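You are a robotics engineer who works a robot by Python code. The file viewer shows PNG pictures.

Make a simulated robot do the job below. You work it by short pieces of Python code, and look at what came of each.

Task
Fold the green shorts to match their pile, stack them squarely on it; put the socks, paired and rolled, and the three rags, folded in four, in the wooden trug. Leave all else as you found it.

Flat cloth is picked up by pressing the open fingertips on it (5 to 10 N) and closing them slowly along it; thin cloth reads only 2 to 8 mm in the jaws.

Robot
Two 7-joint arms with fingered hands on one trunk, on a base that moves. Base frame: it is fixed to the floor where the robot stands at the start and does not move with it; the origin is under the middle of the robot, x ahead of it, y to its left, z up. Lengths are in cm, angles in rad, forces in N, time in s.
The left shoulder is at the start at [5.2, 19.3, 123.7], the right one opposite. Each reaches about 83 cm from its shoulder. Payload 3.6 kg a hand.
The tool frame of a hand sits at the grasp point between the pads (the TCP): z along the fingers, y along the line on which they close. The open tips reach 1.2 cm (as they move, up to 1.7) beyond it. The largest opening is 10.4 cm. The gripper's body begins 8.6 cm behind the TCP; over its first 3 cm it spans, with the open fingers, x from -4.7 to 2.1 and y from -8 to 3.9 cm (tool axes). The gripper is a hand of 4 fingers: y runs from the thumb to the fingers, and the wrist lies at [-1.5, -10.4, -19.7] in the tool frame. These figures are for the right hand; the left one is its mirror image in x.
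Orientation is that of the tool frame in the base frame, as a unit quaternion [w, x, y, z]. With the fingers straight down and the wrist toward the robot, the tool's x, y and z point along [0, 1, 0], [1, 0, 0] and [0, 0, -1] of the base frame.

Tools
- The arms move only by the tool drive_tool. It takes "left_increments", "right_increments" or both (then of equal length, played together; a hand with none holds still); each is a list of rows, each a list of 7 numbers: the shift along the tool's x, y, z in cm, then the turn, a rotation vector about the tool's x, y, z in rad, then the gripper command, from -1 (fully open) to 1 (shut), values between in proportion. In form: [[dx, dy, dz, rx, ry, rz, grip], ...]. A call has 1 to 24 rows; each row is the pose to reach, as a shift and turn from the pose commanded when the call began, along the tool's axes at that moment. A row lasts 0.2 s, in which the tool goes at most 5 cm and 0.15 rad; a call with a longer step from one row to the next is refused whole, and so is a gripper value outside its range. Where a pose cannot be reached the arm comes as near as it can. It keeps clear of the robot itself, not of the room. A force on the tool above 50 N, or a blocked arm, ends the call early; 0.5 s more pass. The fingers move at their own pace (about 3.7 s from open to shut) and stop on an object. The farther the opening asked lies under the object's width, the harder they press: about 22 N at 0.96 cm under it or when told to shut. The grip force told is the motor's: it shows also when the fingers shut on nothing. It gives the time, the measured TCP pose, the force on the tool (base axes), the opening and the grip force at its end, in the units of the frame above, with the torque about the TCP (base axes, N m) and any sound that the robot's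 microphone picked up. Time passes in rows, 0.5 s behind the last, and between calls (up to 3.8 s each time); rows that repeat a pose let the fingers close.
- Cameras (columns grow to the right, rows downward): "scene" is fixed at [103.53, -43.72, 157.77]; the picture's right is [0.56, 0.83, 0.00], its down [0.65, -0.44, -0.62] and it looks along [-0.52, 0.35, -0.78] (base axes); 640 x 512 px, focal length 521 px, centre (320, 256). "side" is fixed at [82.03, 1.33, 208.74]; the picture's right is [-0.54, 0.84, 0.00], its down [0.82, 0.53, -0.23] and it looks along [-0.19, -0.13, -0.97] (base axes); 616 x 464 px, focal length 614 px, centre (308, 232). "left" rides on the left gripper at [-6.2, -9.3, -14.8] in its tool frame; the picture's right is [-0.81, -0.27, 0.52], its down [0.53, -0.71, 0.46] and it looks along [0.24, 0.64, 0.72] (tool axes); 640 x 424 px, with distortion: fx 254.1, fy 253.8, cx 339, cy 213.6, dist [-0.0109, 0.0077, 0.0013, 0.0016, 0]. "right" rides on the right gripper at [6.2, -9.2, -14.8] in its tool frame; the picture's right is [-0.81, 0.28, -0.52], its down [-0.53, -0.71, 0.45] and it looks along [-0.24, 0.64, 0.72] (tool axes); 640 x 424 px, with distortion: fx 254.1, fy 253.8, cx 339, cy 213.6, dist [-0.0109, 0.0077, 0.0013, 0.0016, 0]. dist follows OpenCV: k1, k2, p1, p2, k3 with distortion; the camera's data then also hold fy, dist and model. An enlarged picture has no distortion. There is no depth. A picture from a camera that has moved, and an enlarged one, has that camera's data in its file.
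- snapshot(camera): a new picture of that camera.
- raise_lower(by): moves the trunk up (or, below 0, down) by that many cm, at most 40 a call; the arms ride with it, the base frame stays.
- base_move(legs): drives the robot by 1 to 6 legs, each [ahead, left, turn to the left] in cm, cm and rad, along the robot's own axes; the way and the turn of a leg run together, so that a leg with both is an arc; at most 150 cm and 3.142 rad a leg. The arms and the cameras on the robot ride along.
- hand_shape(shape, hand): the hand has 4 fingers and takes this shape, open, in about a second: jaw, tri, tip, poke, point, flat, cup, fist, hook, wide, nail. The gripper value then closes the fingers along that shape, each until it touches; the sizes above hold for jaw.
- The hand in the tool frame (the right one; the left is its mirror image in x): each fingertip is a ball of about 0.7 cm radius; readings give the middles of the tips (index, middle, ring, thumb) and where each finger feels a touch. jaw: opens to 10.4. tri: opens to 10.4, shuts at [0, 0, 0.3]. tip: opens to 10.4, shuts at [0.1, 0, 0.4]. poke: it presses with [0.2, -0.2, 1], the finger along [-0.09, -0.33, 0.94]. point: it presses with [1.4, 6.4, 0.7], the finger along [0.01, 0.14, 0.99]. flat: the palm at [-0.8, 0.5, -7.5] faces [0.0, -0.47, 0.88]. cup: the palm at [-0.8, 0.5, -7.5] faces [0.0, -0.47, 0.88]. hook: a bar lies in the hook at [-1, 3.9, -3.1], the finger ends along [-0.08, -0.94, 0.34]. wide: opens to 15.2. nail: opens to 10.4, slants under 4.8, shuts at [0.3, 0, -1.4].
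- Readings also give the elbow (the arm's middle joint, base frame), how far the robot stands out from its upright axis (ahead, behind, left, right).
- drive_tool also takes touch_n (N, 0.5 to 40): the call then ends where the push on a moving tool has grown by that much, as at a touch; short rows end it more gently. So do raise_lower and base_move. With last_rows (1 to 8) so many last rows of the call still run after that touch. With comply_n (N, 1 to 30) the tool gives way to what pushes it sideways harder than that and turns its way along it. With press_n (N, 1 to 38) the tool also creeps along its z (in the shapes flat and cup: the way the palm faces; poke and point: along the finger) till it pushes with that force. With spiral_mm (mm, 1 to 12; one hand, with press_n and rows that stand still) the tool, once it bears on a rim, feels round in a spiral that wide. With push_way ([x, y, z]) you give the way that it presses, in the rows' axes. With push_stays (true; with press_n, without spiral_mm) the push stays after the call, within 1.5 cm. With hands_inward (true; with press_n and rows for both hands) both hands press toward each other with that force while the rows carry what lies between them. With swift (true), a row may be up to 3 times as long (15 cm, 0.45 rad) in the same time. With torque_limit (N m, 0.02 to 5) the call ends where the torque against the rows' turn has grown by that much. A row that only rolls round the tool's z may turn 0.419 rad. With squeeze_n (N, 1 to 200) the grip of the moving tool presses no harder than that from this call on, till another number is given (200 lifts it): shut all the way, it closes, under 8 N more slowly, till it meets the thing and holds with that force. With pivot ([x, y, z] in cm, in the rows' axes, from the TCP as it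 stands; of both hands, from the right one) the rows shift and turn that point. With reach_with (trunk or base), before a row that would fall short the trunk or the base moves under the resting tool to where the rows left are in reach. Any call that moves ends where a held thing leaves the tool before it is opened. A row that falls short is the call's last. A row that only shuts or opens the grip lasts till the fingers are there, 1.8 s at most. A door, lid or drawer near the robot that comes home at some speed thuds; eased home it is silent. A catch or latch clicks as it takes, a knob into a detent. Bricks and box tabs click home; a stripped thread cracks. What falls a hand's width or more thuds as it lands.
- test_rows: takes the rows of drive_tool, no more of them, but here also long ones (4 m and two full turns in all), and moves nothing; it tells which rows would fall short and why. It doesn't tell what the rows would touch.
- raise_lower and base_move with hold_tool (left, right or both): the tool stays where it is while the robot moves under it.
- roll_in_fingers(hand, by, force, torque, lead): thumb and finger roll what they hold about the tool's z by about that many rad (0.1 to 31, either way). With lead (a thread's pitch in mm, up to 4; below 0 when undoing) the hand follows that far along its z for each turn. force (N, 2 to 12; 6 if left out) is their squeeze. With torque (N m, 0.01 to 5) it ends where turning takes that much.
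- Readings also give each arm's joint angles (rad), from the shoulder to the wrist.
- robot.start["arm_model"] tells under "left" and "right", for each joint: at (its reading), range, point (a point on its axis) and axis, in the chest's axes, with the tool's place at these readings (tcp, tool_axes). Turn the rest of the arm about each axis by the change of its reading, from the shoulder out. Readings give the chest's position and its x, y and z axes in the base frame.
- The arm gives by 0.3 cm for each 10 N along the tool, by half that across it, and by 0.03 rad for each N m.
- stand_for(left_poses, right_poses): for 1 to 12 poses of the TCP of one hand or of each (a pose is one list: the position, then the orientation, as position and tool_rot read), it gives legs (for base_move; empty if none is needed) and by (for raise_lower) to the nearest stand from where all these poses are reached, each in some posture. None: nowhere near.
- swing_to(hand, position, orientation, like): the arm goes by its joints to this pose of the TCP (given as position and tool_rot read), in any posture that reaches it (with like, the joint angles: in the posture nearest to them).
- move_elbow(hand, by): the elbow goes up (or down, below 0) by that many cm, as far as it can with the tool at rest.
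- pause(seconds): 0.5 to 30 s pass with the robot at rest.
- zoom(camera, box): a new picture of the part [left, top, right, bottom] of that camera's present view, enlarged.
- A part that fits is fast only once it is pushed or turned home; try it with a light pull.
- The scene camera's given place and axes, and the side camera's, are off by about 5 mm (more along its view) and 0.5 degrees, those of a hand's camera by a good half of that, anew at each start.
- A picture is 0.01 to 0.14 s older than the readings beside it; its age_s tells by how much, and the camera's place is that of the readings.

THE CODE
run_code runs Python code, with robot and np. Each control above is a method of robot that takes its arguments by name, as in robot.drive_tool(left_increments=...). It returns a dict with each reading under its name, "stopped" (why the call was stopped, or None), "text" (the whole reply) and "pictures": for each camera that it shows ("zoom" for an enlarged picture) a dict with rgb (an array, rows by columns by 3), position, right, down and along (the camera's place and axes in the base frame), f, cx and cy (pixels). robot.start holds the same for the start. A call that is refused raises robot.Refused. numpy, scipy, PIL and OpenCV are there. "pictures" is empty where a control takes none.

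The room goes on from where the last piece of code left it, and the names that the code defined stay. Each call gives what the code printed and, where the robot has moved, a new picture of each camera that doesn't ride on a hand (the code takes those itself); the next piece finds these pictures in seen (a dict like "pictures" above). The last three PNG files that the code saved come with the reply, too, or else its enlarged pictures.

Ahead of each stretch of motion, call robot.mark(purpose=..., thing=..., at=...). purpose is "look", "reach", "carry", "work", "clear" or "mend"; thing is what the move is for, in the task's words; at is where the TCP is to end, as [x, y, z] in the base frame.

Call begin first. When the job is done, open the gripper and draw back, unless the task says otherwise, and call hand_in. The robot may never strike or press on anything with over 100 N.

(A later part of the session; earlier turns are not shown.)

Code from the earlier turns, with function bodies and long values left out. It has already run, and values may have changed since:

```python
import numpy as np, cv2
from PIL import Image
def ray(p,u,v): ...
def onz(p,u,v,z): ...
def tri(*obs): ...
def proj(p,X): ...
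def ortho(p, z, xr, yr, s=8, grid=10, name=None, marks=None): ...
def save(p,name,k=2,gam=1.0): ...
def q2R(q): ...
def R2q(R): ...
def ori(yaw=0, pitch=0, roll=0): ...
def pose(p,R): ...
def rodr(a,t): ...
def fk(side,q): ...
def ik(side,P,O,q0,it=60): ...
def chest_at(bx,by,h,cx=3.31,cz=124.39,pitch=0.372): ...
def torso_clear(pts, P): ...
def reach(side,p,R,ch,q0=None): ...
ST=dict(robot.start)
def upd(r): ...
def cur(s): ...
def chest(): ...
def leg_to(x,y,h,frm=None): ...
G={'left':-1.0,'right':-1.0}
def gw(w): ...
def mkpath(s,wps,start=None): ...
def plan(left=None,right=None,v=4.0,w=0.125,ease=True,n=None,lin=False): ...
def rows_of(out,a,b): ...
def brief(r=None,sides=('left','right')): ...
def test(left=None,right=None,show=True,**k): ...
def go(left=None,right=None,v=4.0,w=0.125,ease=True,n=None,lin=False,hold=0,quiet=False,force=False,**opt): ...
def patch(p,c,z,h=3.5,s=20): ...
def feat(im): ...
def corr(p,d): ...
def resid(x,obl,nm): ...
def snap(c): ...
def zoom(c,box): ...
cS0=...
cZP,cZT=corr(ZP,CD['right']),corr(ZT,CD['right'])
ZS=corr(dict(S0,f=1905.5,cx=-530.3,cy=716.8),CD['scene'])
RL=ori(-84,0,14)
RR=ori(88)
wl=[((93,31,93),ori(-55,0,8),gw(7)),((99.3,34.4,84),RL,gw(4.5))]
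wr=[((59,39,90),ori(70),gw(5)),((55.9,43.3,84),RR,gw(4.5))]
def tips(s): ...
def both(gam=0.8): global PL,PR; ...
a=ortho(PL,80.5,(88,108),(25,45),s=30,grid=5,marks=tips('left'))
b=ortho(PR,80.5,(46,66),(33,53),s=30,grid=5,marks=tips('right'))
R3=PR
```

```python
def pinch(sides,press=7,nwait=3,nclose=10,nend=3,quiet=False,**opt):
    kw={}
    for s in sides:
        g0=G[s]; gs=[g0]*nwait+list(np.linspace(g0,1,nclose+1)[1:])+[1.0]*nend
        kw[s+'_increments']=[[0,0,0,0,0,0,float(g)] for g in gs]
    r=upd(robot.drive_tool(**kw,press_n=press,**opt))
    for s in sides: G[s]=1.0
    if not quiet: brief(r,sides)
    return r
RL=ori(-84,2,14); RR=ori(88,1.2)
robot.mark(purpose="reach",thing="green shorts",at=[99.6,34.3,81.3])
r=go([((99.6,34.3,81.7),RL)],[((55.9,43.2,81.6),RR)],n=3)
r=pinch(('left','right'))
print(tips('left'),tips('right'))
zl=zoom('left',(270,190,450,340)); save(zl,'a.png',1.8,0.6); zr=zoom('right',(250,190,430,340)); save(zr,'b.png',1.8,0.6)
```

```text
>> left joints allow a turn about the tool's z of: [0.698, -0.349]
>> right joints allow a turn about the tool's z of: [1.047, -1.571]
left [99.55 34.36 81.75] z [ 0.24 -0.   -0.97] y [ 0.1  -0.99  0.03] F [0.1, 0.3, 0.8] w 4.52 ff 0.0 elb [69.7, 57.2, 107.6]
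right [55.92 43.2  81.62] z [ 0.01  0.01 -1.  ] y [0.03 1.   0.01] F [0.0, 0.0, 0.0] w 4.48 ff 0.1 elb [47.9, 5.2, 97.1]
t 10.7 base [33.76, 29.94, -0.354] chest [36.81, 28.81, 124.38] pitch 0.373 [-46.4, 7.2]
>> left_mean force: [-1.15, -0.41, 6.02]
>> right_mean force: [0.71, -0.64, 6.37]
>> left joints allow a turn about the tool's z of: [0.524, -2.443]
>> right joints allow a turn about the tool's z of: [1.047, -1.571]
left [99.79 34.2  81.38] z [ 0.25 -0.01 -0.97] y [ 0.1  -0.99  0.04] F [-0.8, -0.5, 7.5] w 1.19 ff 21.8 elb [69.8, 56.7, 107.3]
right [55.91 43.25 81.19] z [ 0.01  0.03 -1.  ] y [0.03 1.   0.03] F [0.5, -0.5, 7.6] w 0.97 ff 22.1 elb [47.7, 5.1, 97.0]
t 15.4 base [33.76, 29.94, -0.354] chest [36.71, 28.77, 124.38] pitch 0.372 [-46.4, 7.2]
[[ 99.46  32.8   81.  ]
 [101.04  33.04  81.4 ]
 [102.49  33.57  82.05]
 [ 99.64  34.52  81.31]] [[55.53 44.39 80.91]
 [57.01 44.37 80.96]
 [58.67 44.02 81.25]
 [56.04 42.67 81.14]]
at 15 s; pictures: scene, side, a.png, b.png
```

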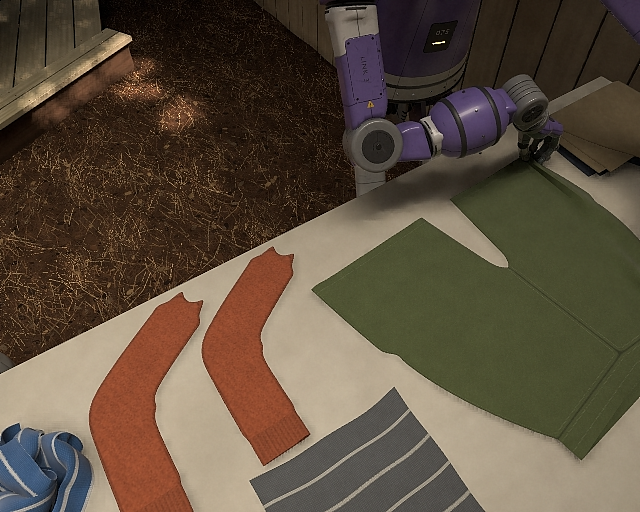

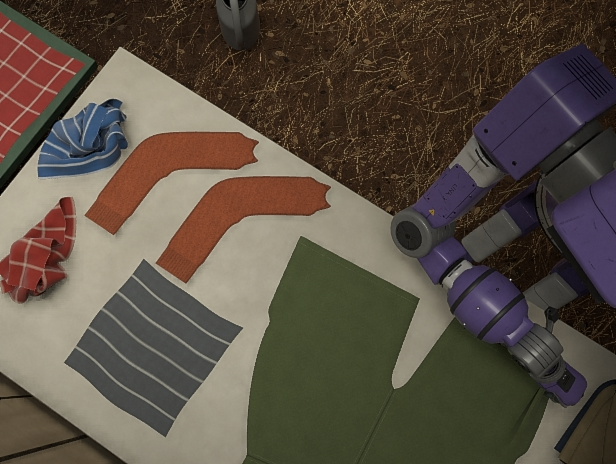

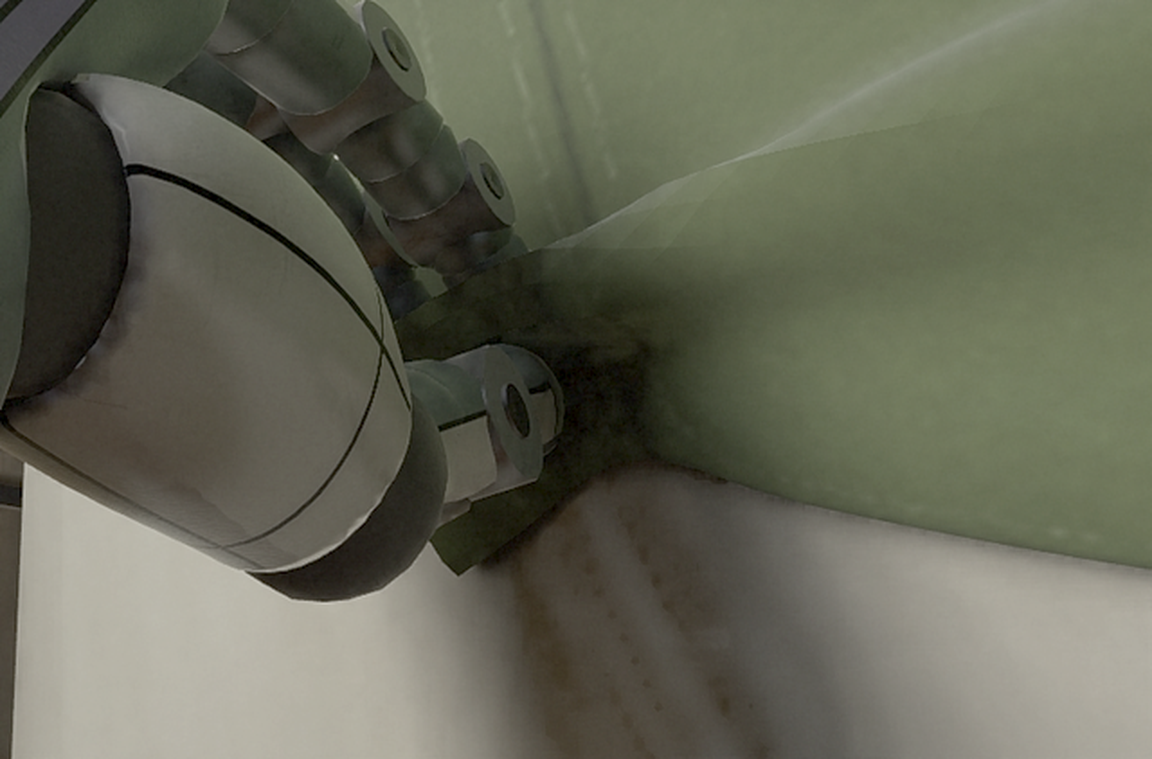

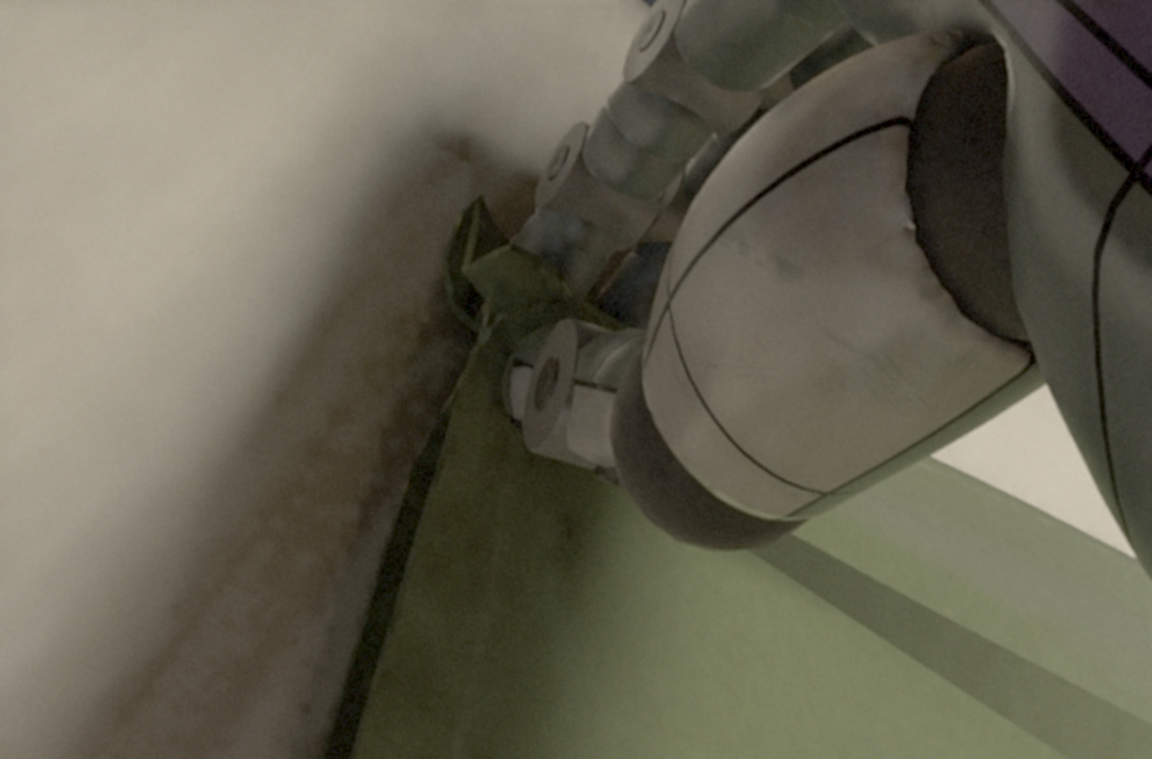

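```python
def fixed():
    global PS,PD
    PS=snap('scene'); PD=snap('side')
fixed(); both()
ortho(PS,80.3,(45,110),(-25,55),s=14,grid=5,name='c.png');
ortho(PL,80.3,(65,110),(-20,50),s=16,grid=5,name='a.png');
ortho(PD,80.3,(45,110),(-25,55),s=14,grid=5,name='b.png');
```

```text
at 15 s; pictures: c.png, a.png, b.png
```

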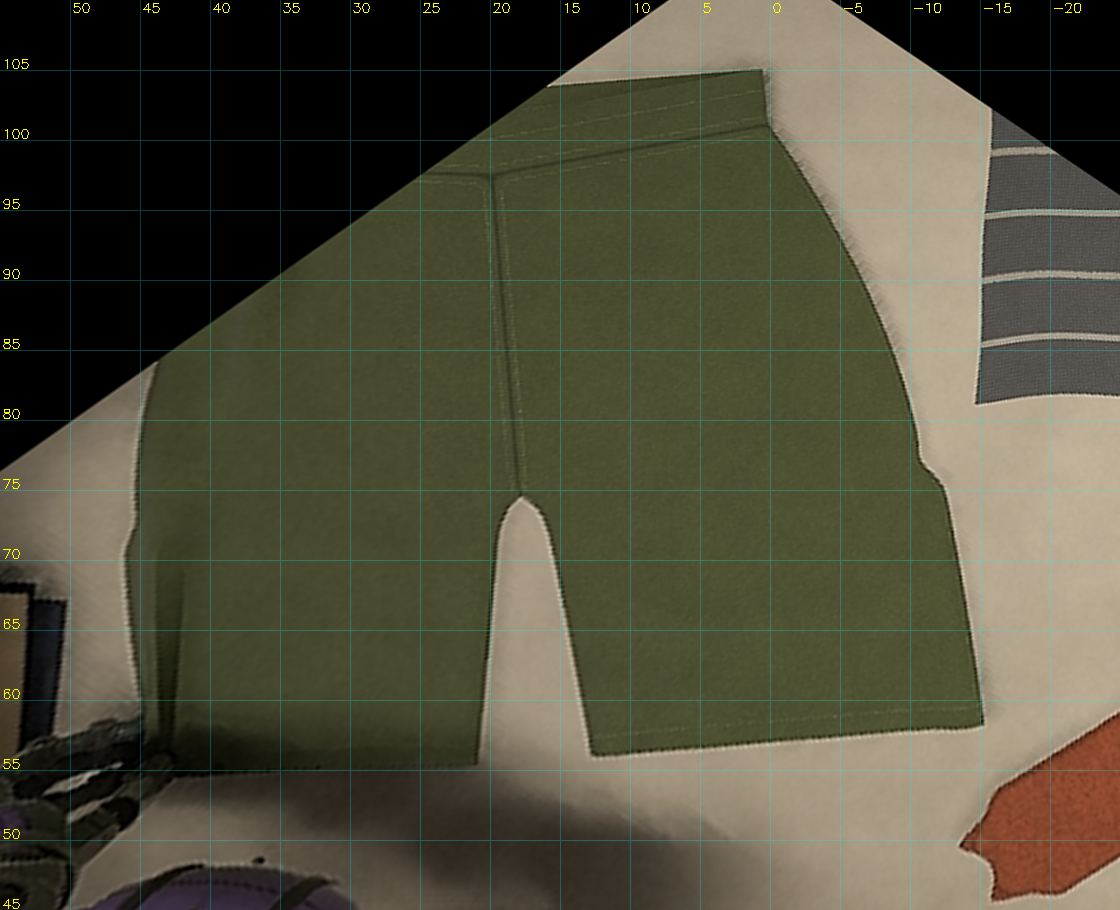

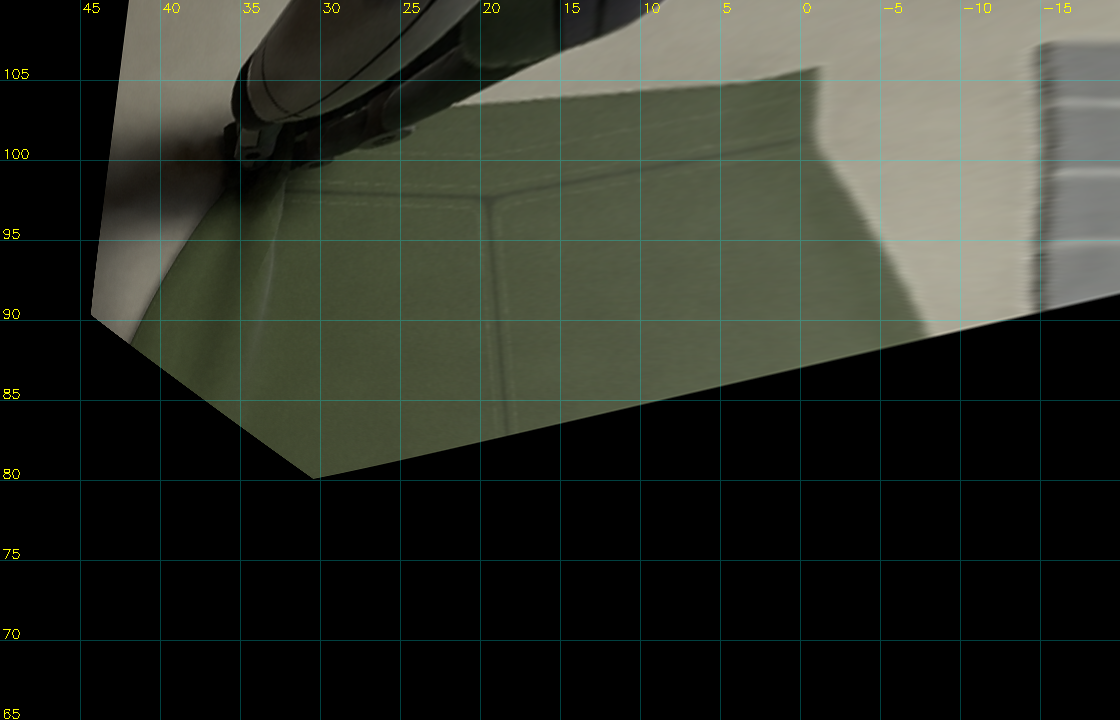

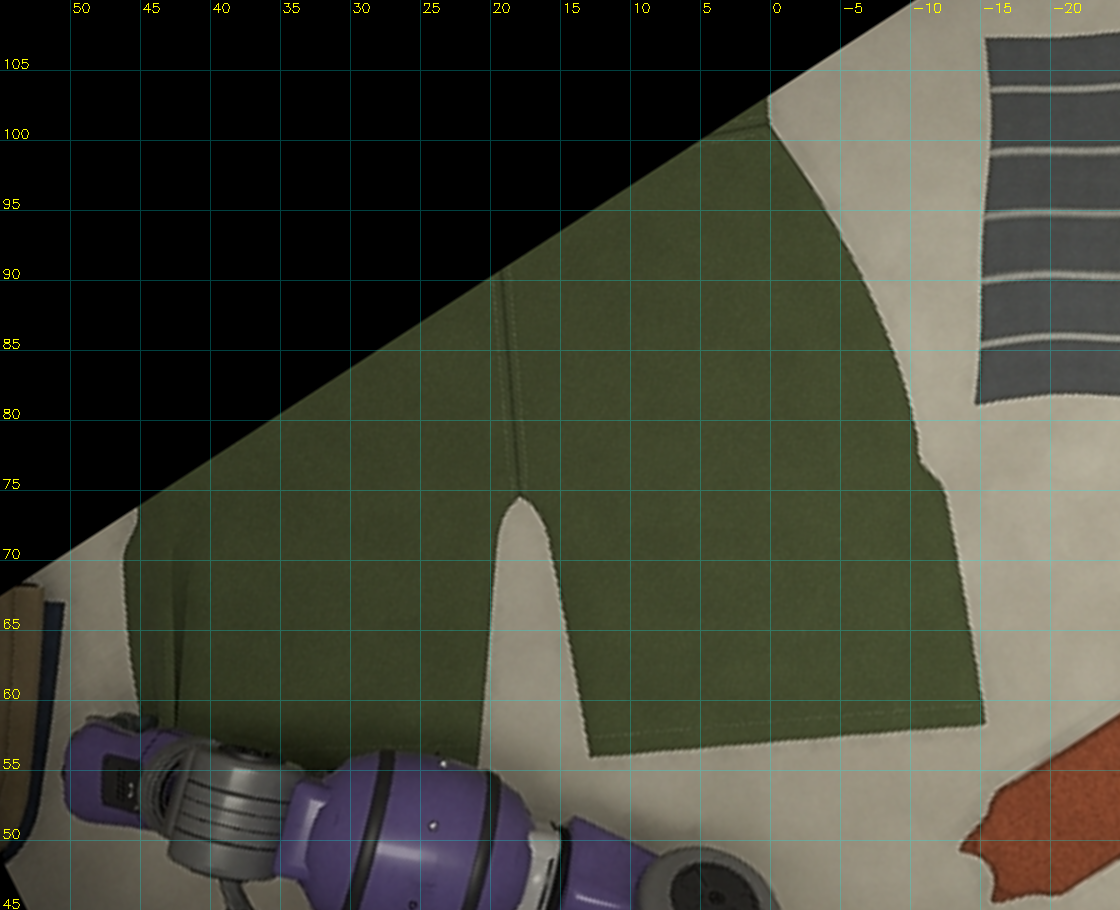

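```python
wl=[((100,32.5,86),ori(-85,-3,17)),((100.3,28,90.3),ori(-85,-12,20))]
wr=[((56.5,39.5,90),ori(88,4)),((57.3,31,98),ori(88,12))]
robot.mark(purpose="work",thing="green shorts",at=[100.3,28,90.3])
r=go(wl,wr,v=2.5)
both()
```

```text
>> left joints allow a turn about the tool's z of: [0.698, -2.967]
>> right joints allow a turn about the tool's z of: [0.349, -3.491]
left [100.25  28.09  89.82] z [ 0.32  0.23 -0.92] y [ 0.08 -0.97 -0.21] F [-0.7, 0.4, -0.7] w 0.65 ff 21.5 elb [73.1, 53.3, 111.4]
right [57.39 31.01 97.8 ] z [ 0.    0.2  -0.98] y [0.04 0.98 0.2 ] F [0.5, -0.1, -0.8] w 0.77 ff 21.6 elb [47.6, -6.9, 102.4]
t 18.0 base [33.76, 29.94, -0.354] chest [36.81, 28.8, 124.37] pitch 0.373 [-46.4, 7.2]
at 18 s; pictures: scene, side, a.png, b.png
```

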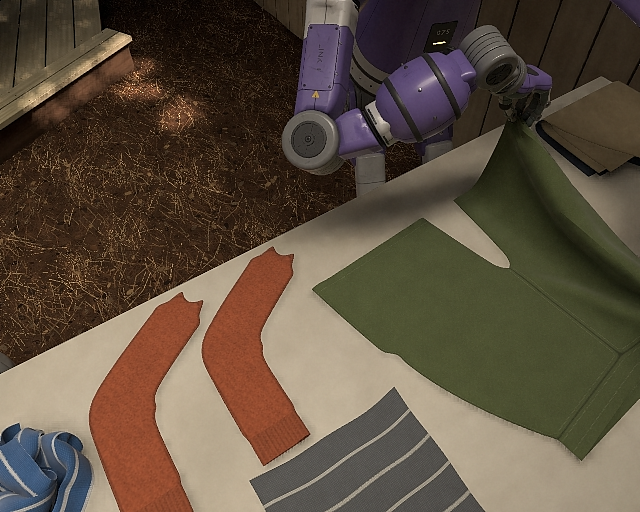

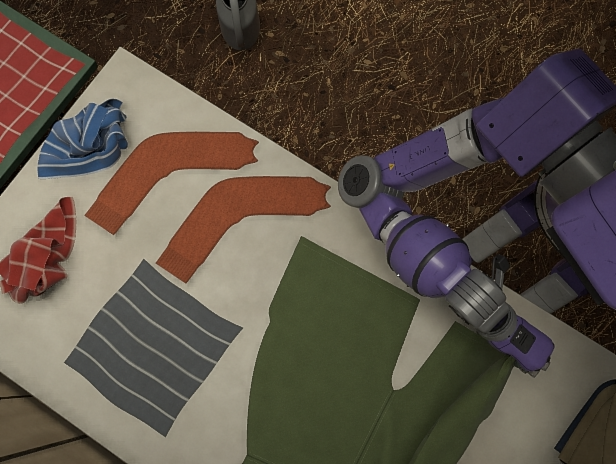

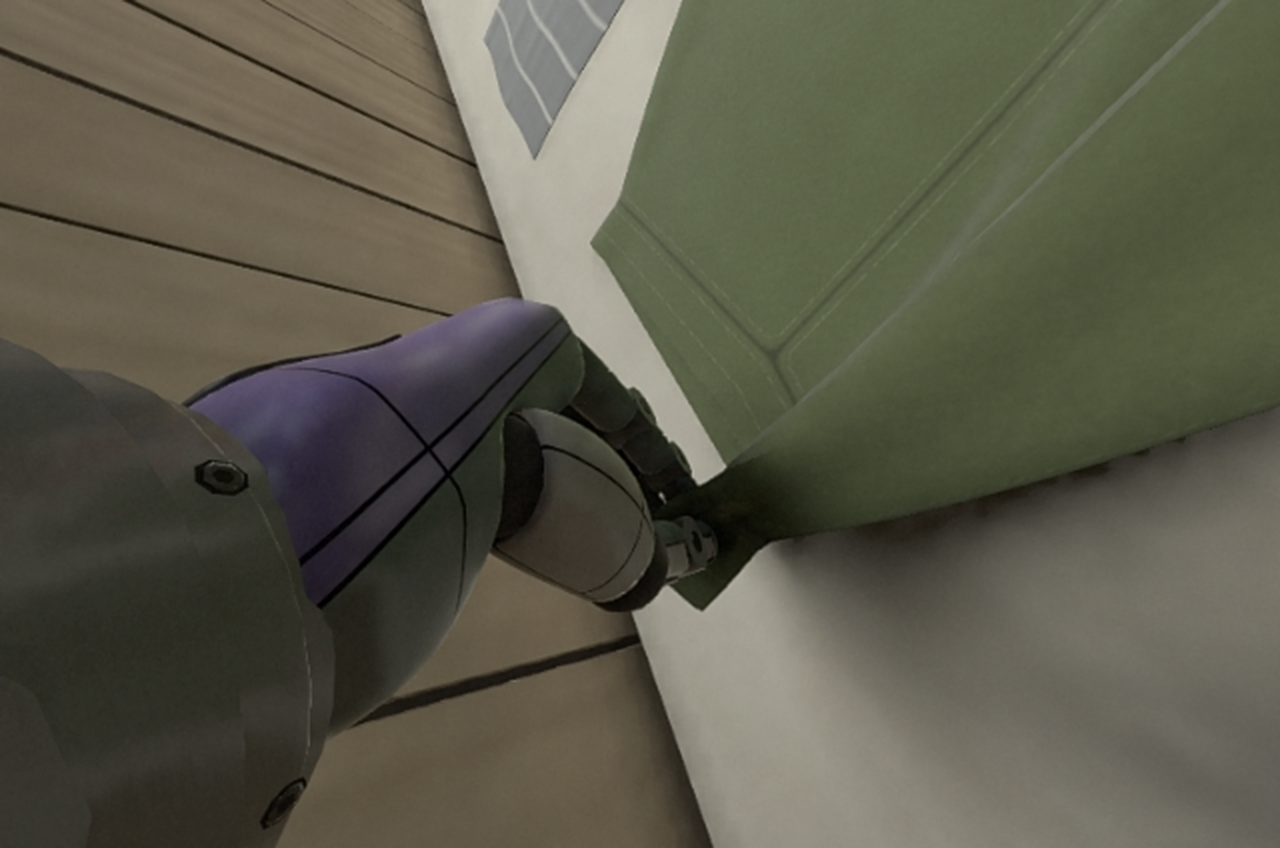

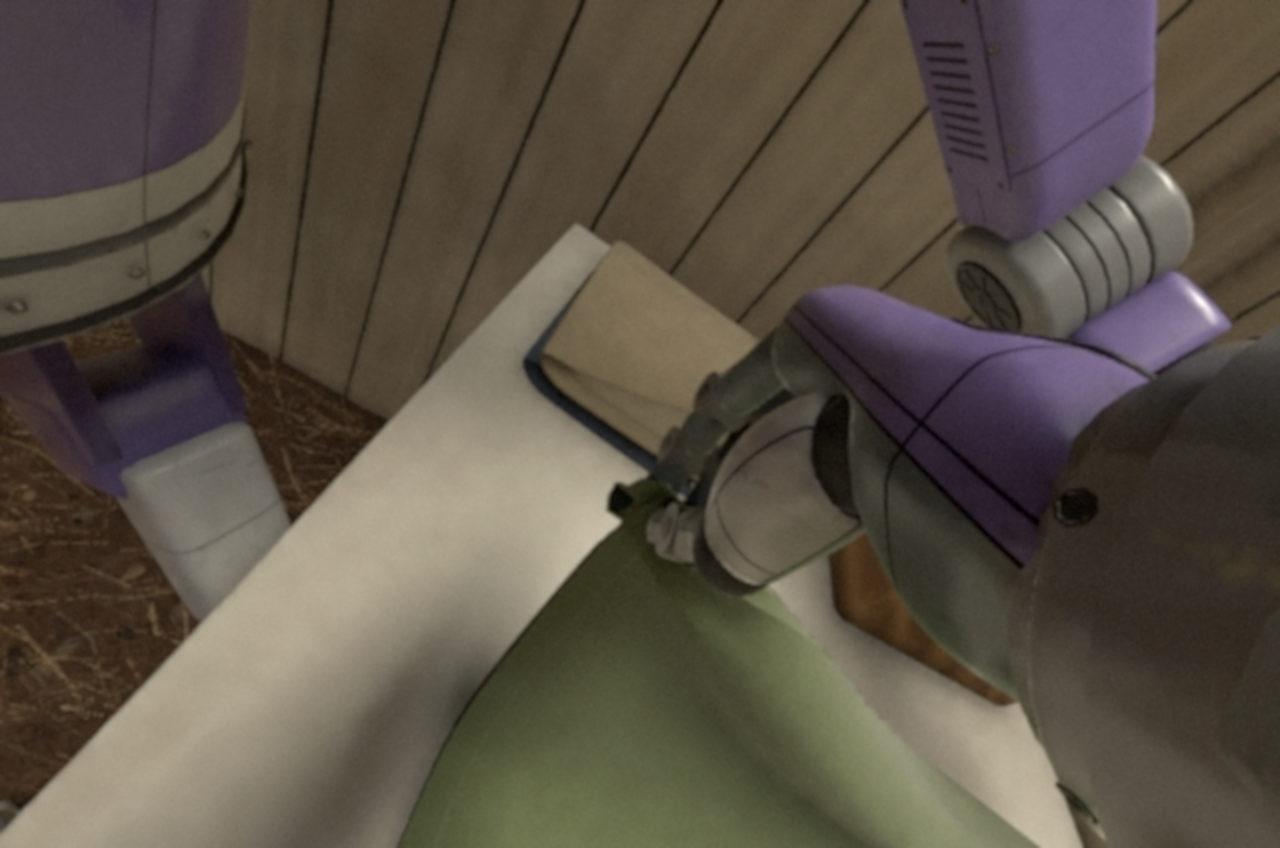

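```python
robot.mark(purpose="work",thing="green shorts",at=[100.8,12.5,89.8])
r=upd(robot.base_move(legs=[leg_to(34.4,14.3,-0.354)])); brief(r)
wl=[((101.2,9,87),ori(-85,-25,20)),((101.6,6.6,83),ori(-85,-38,20))]
wr=[((58.8,2,93),ori(92,24)),((60,-8.4,83.2),ori(94,32))]
test(wl,wr)
both()
```

```text
left [101.02  12.96  89.82] z [ 0.32  0.23 -0.92] y [ 0.08 -0.97 -0.21] F [-0.2, 0.5, -0.4] w 0.65 ff 22.3 elb [73.8, 38.1, 111.4]
right [58.12 15.89 97.75] z [ 0.01  0.2  -0.98] y [0.04 0.98 0.2 ] F [0.5, -0.2, -0.5] w 0.77 ff 22.3 elb [48.2, -22.2, 102.4]
t 20.4 base [34.37, 14.7, -0.346] chest [37.56, 13.67, 124.38] pitch 0.372 [-46.4, 7.2]
N 9 | left hand would fall short: row 8, 9 (row 8: the arm is stretched; short by 0.3 cm and 0.017 rad; the last pose is in reach with the trunk moved by -15.0 cm; with reach_with the robot looks for a place from which the rows are in reach)
at 21 s; pictures: scene, side, a.png, b.png
```

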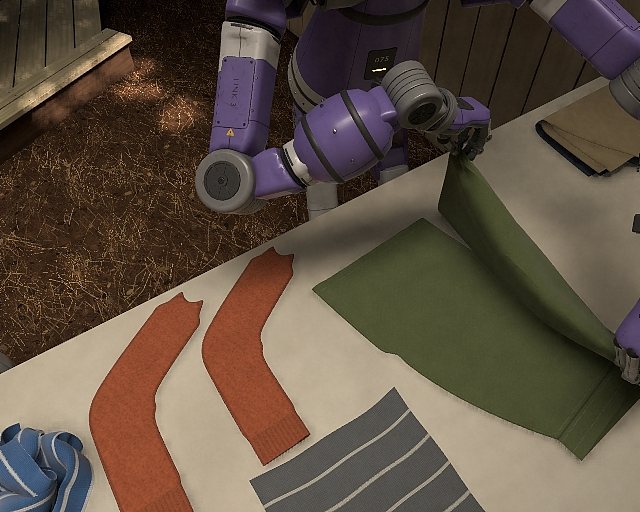

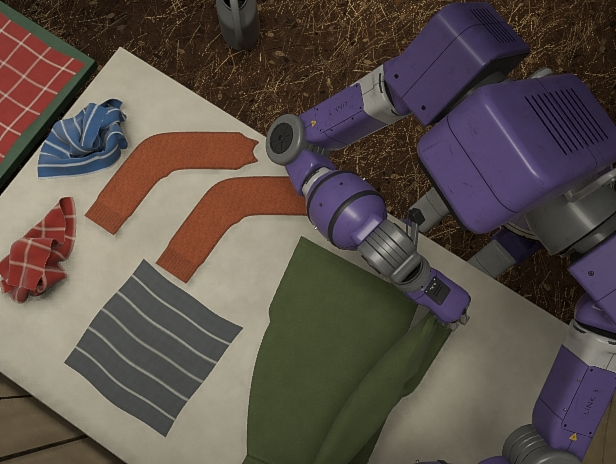

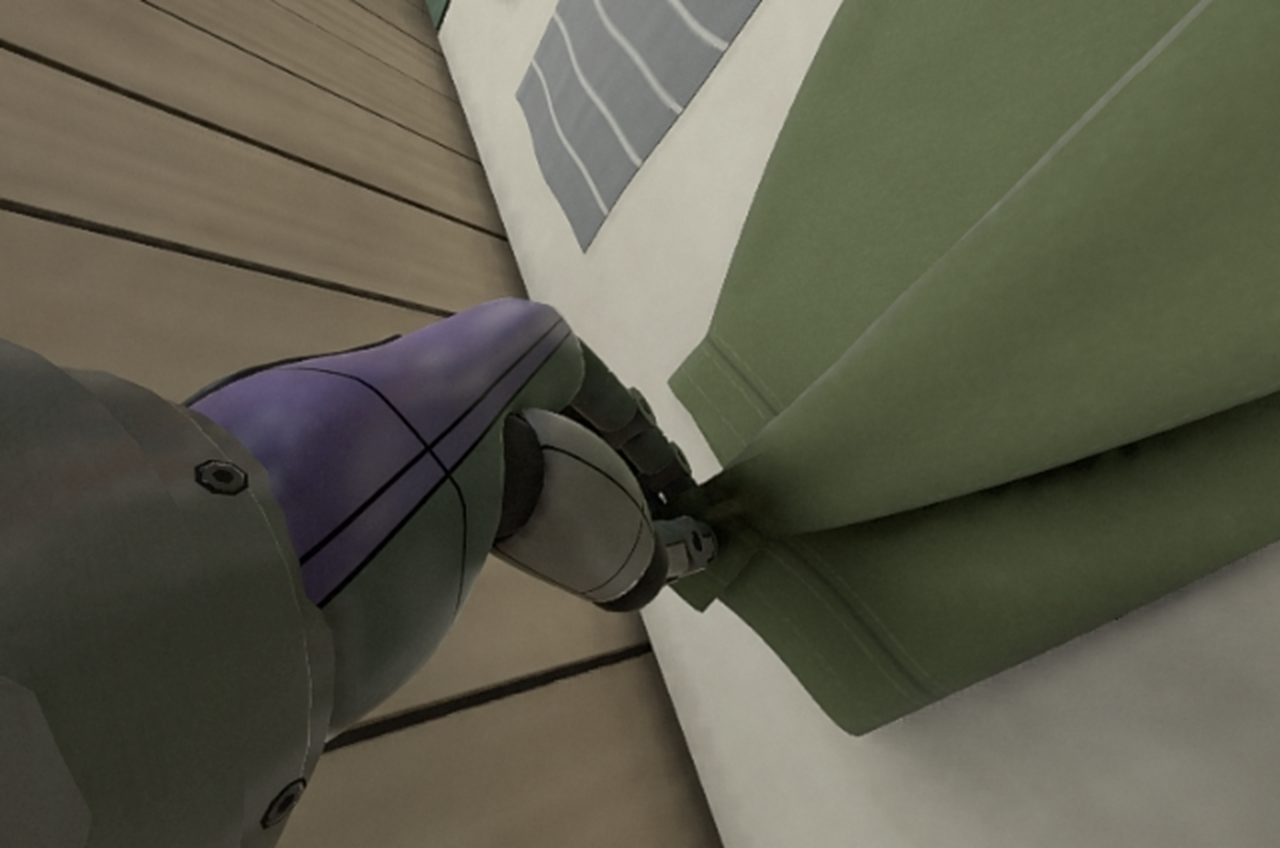

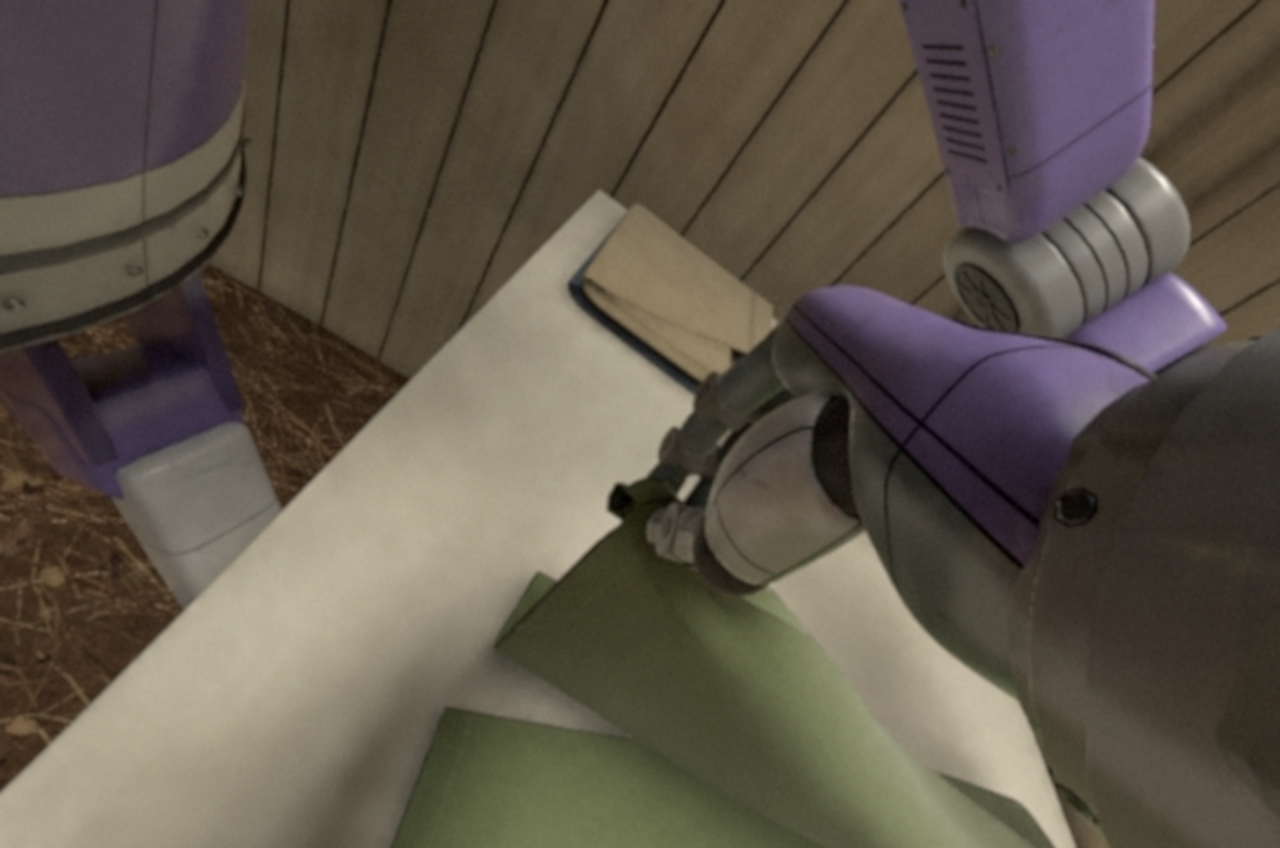

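```python
for pit,rol in ((-35,28),(-30,25),(-25,25)):
    wl=[((101.5,9,87),ori(-85,pit*0.7,rol-2)),((101.9,6.3,83.2),ori(-85,pit,rol))]
    wr=[((58.8,2,93),ori(92,24)),((59.8,-8.6,83.4),ori(94,30))]
    if test(wl,wr): break
print(pit,rol)
robot.mark(purpose="work",thing="green shorts",at=[59.8,-8.6,83.4])
r=go(wl,wr,v=3)
both()
```

```text
N 9 | every row is in reach
-35 28
>> left joints allow a turn about the tool's z of: [0.0, -1.745]
>> right joints allow a turn about the tool's z of: [1.222, -1.745]
left [101.91   6.21  83.22] z [ 0.43  0.55 -0.72] y [ 0.07 -0.82 -0.57] F [-0.8, 0.3, 0.0] w 0.63 ff 21.9 elb [73.4, 22.6, 111.3]
right [59.79 -8.65 83.42] z [-0.03  0.5  -0.87] y [-0.06  0.86  0.5 ] F [1.0, 0.5, -0.5] w 0.68 ff 22.0 elb [35.0, -29.3, 103.7]
t 24.3 base [34.37, 14.66, -0.346] chest [37.57, 13.55, 124.38] pitch 0.373 [-46.4, 7.2]
at 24 s; pictures: scene, side, a.png, b.png
```

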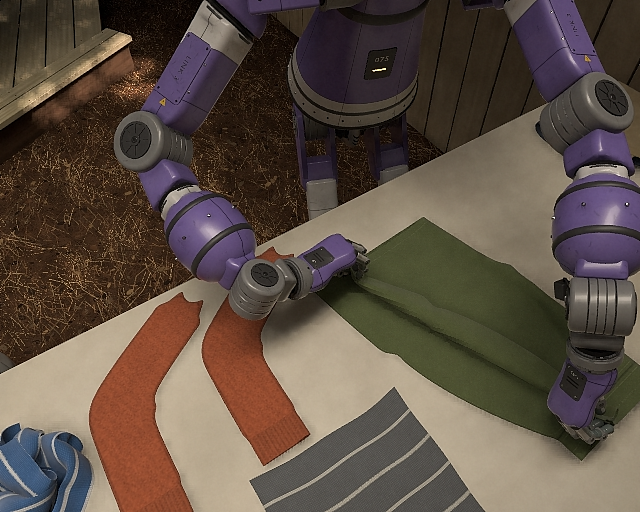

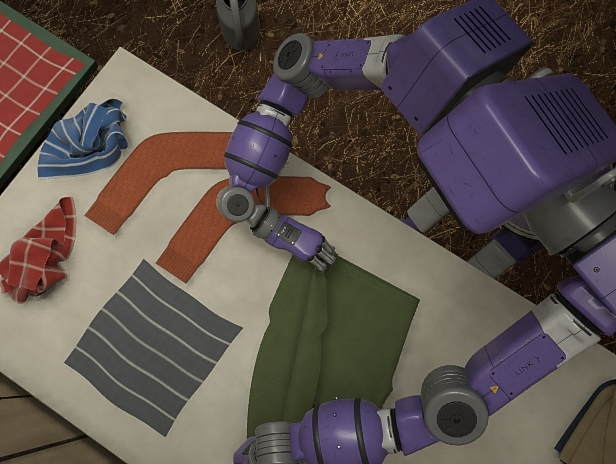

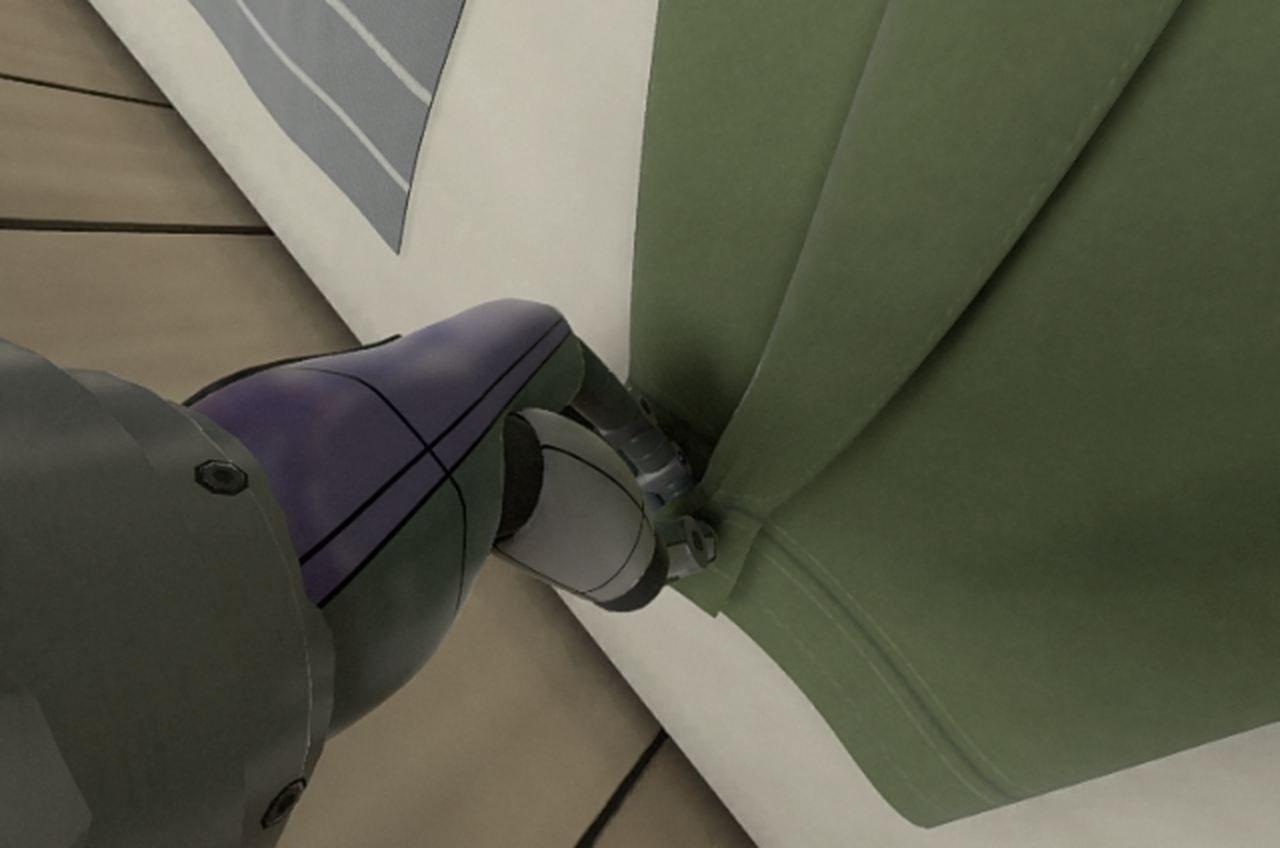

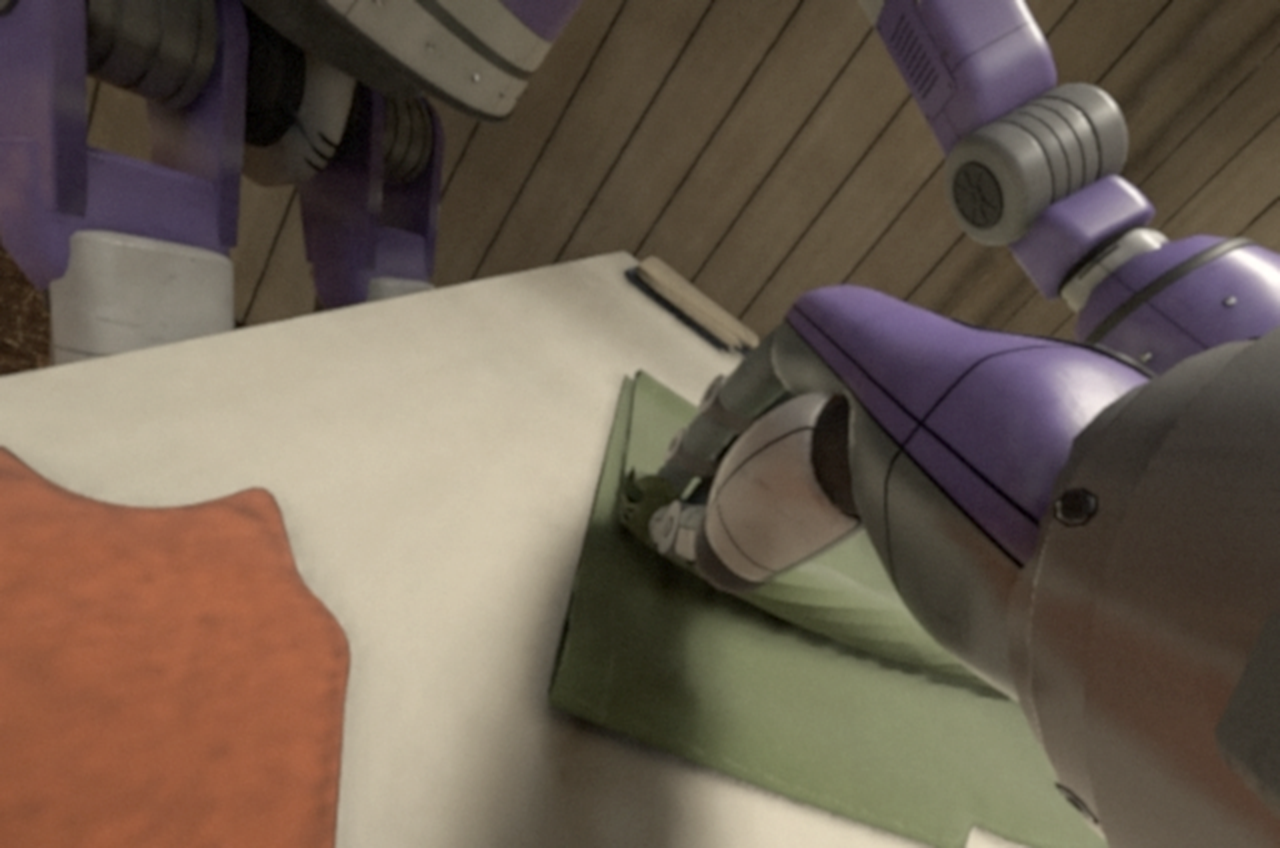

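```python
fixed()
ZD=zoom('side',(220,215,440,464)); ZS2=zoom('scene',(300,190,640,470))
ortho(ZS2,80.8,(48,110),(-22,28),s=18,grid=5,name='c.png');
ortho(ZD,80.8,(48,110),(-22,28),s=18,grid=5,name='b.png');
ortho(PL,80.8,(75,110),(-15,30),s=18,grid=5,name='a.png');
```

```text
at 24 s; pictures: c.png, b.png, a.png
```

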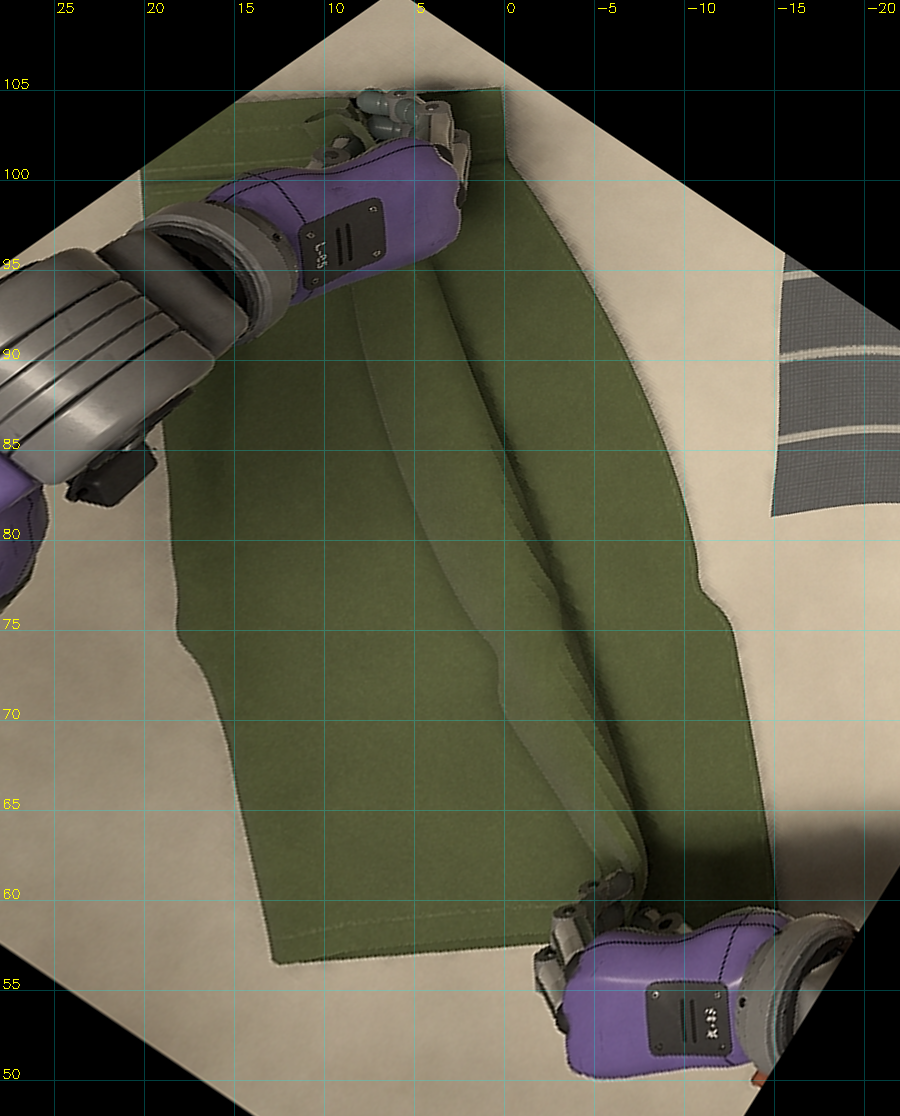

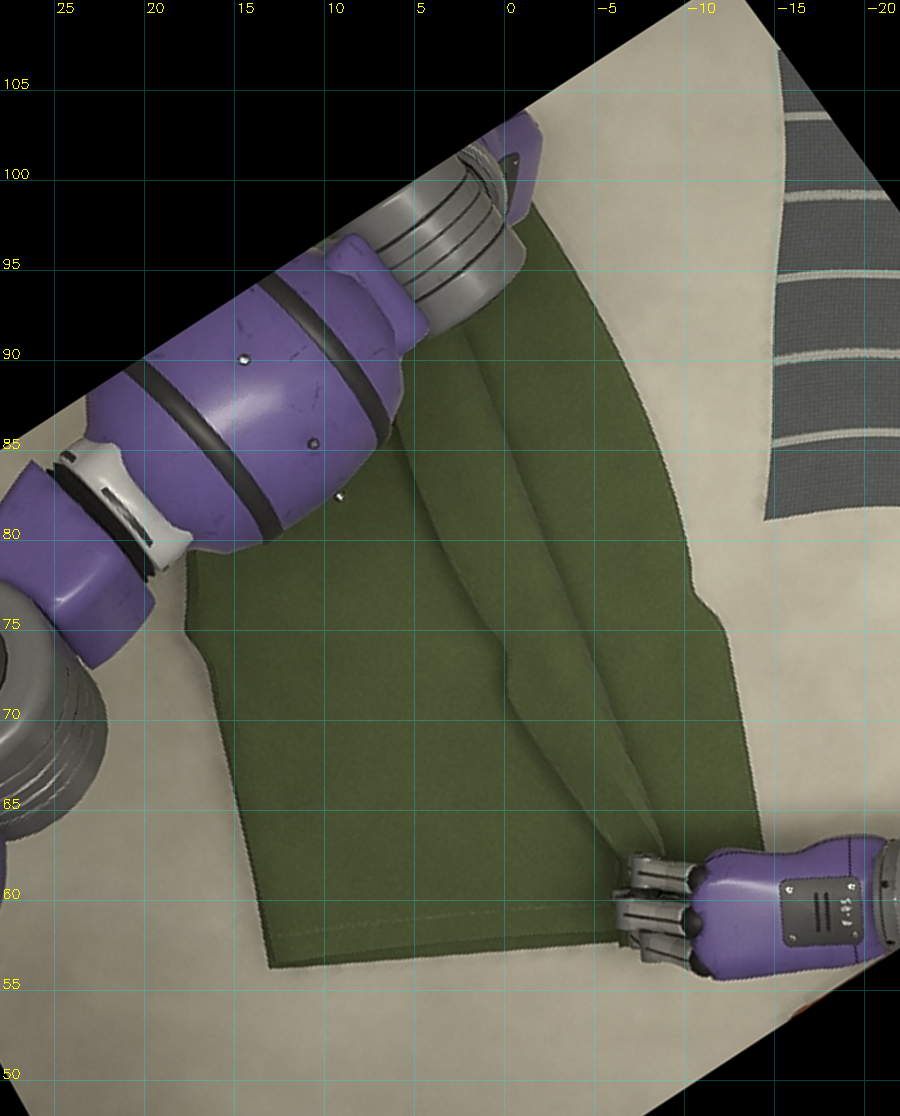

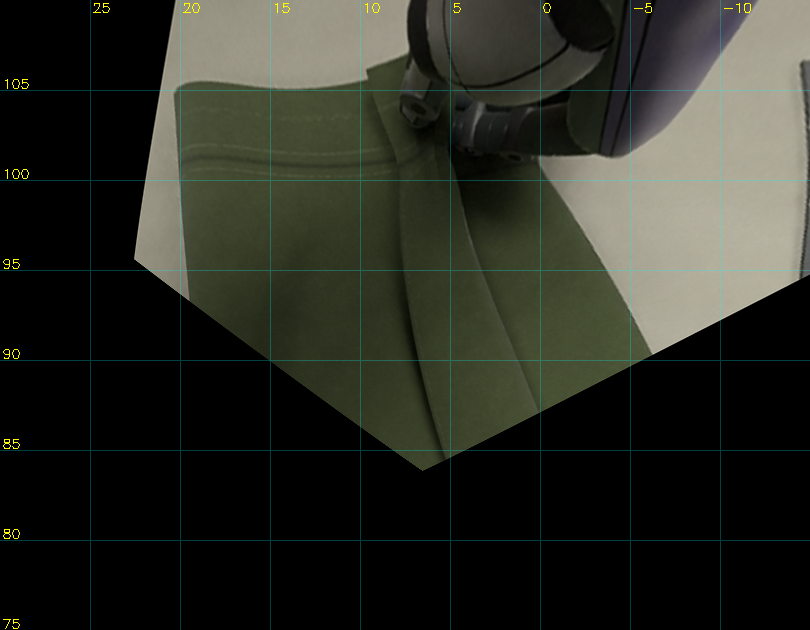

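```python
pl,Rl=cur('left'); pr,Rr=cur('right')
wl=[(pl+[0,-0.3,0.2],Rl,gw(3)),(pl+[-1,-3,3],Rl,gw(4)),(pl+[-4,-3,9],ori(-80,-15,20),gw(4.5))]
wr=[(pr+[0,-0.3,0.2],Rr,gw(3)),(pr+[0,-3,2.5],Rr,gw(4)),(pr+[2,-5,9],ori(90,12),gw(4.5))]
def release(sides,w=3,n=4,shift=(0,0,0),quiet=True):
    kw={}
    for s in sides:
        p,R=cur(s); d=R.inv().apply(shift)
        kw[s+'_increments']=[[*(d*(i+1)/n).tolist(),0,0,0,gw(w)] for i in range(n)]
    r=upd(robot.drive_tool(**kw))
    for s in sides: G[s]=gw(w)
    if not quiet: brief(r,sides)
    return r
robot.mark(purpose="clear",thing="green shorts",at=(pr+[2,-5,9]).tolist())
release(('left','right'),3.2,4,(0,-0.6,0.3))
r=go(wl[1:],wr[1:],v=2.5)
fixed();both()
ZS2=zoom('scene',(300,190,640,470)); ortho(ZS2,80.8,(48,110),(-22,28),s=18,grid=5,name='c.png');
```

```text
>> left joints allow a turn about the tool's z of: [0.698, -2.443]
>> right joints allow a turn about the tool's z of: [1.92, -2.269]
left [97.92  3.27 92.18] z [ 0.29  0.3  -0.91] y [ 0.17 -0.95 -0.26] F [1.0, 0.2, -0.1] w 4.36 ff 0.2 elb [75.0, 30.8, 112.1]
right [ 61.79 -13.7   92.43] z [ 0.    0.21 -0.98] y [-0.    0.98  0.21] F [-0.1, -0.1, -0.3] w 4.28 ff 0.0 elb [34.8, -33.3, 110.0]
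t 27.5 base [34.37, 14.65, -0.346] chest [37.54, 13.54, 124.44] pitch 0.371 [-46.4, 7.2]
at 28 s; pictures: scene, side, a.png, b.png, c.png
```

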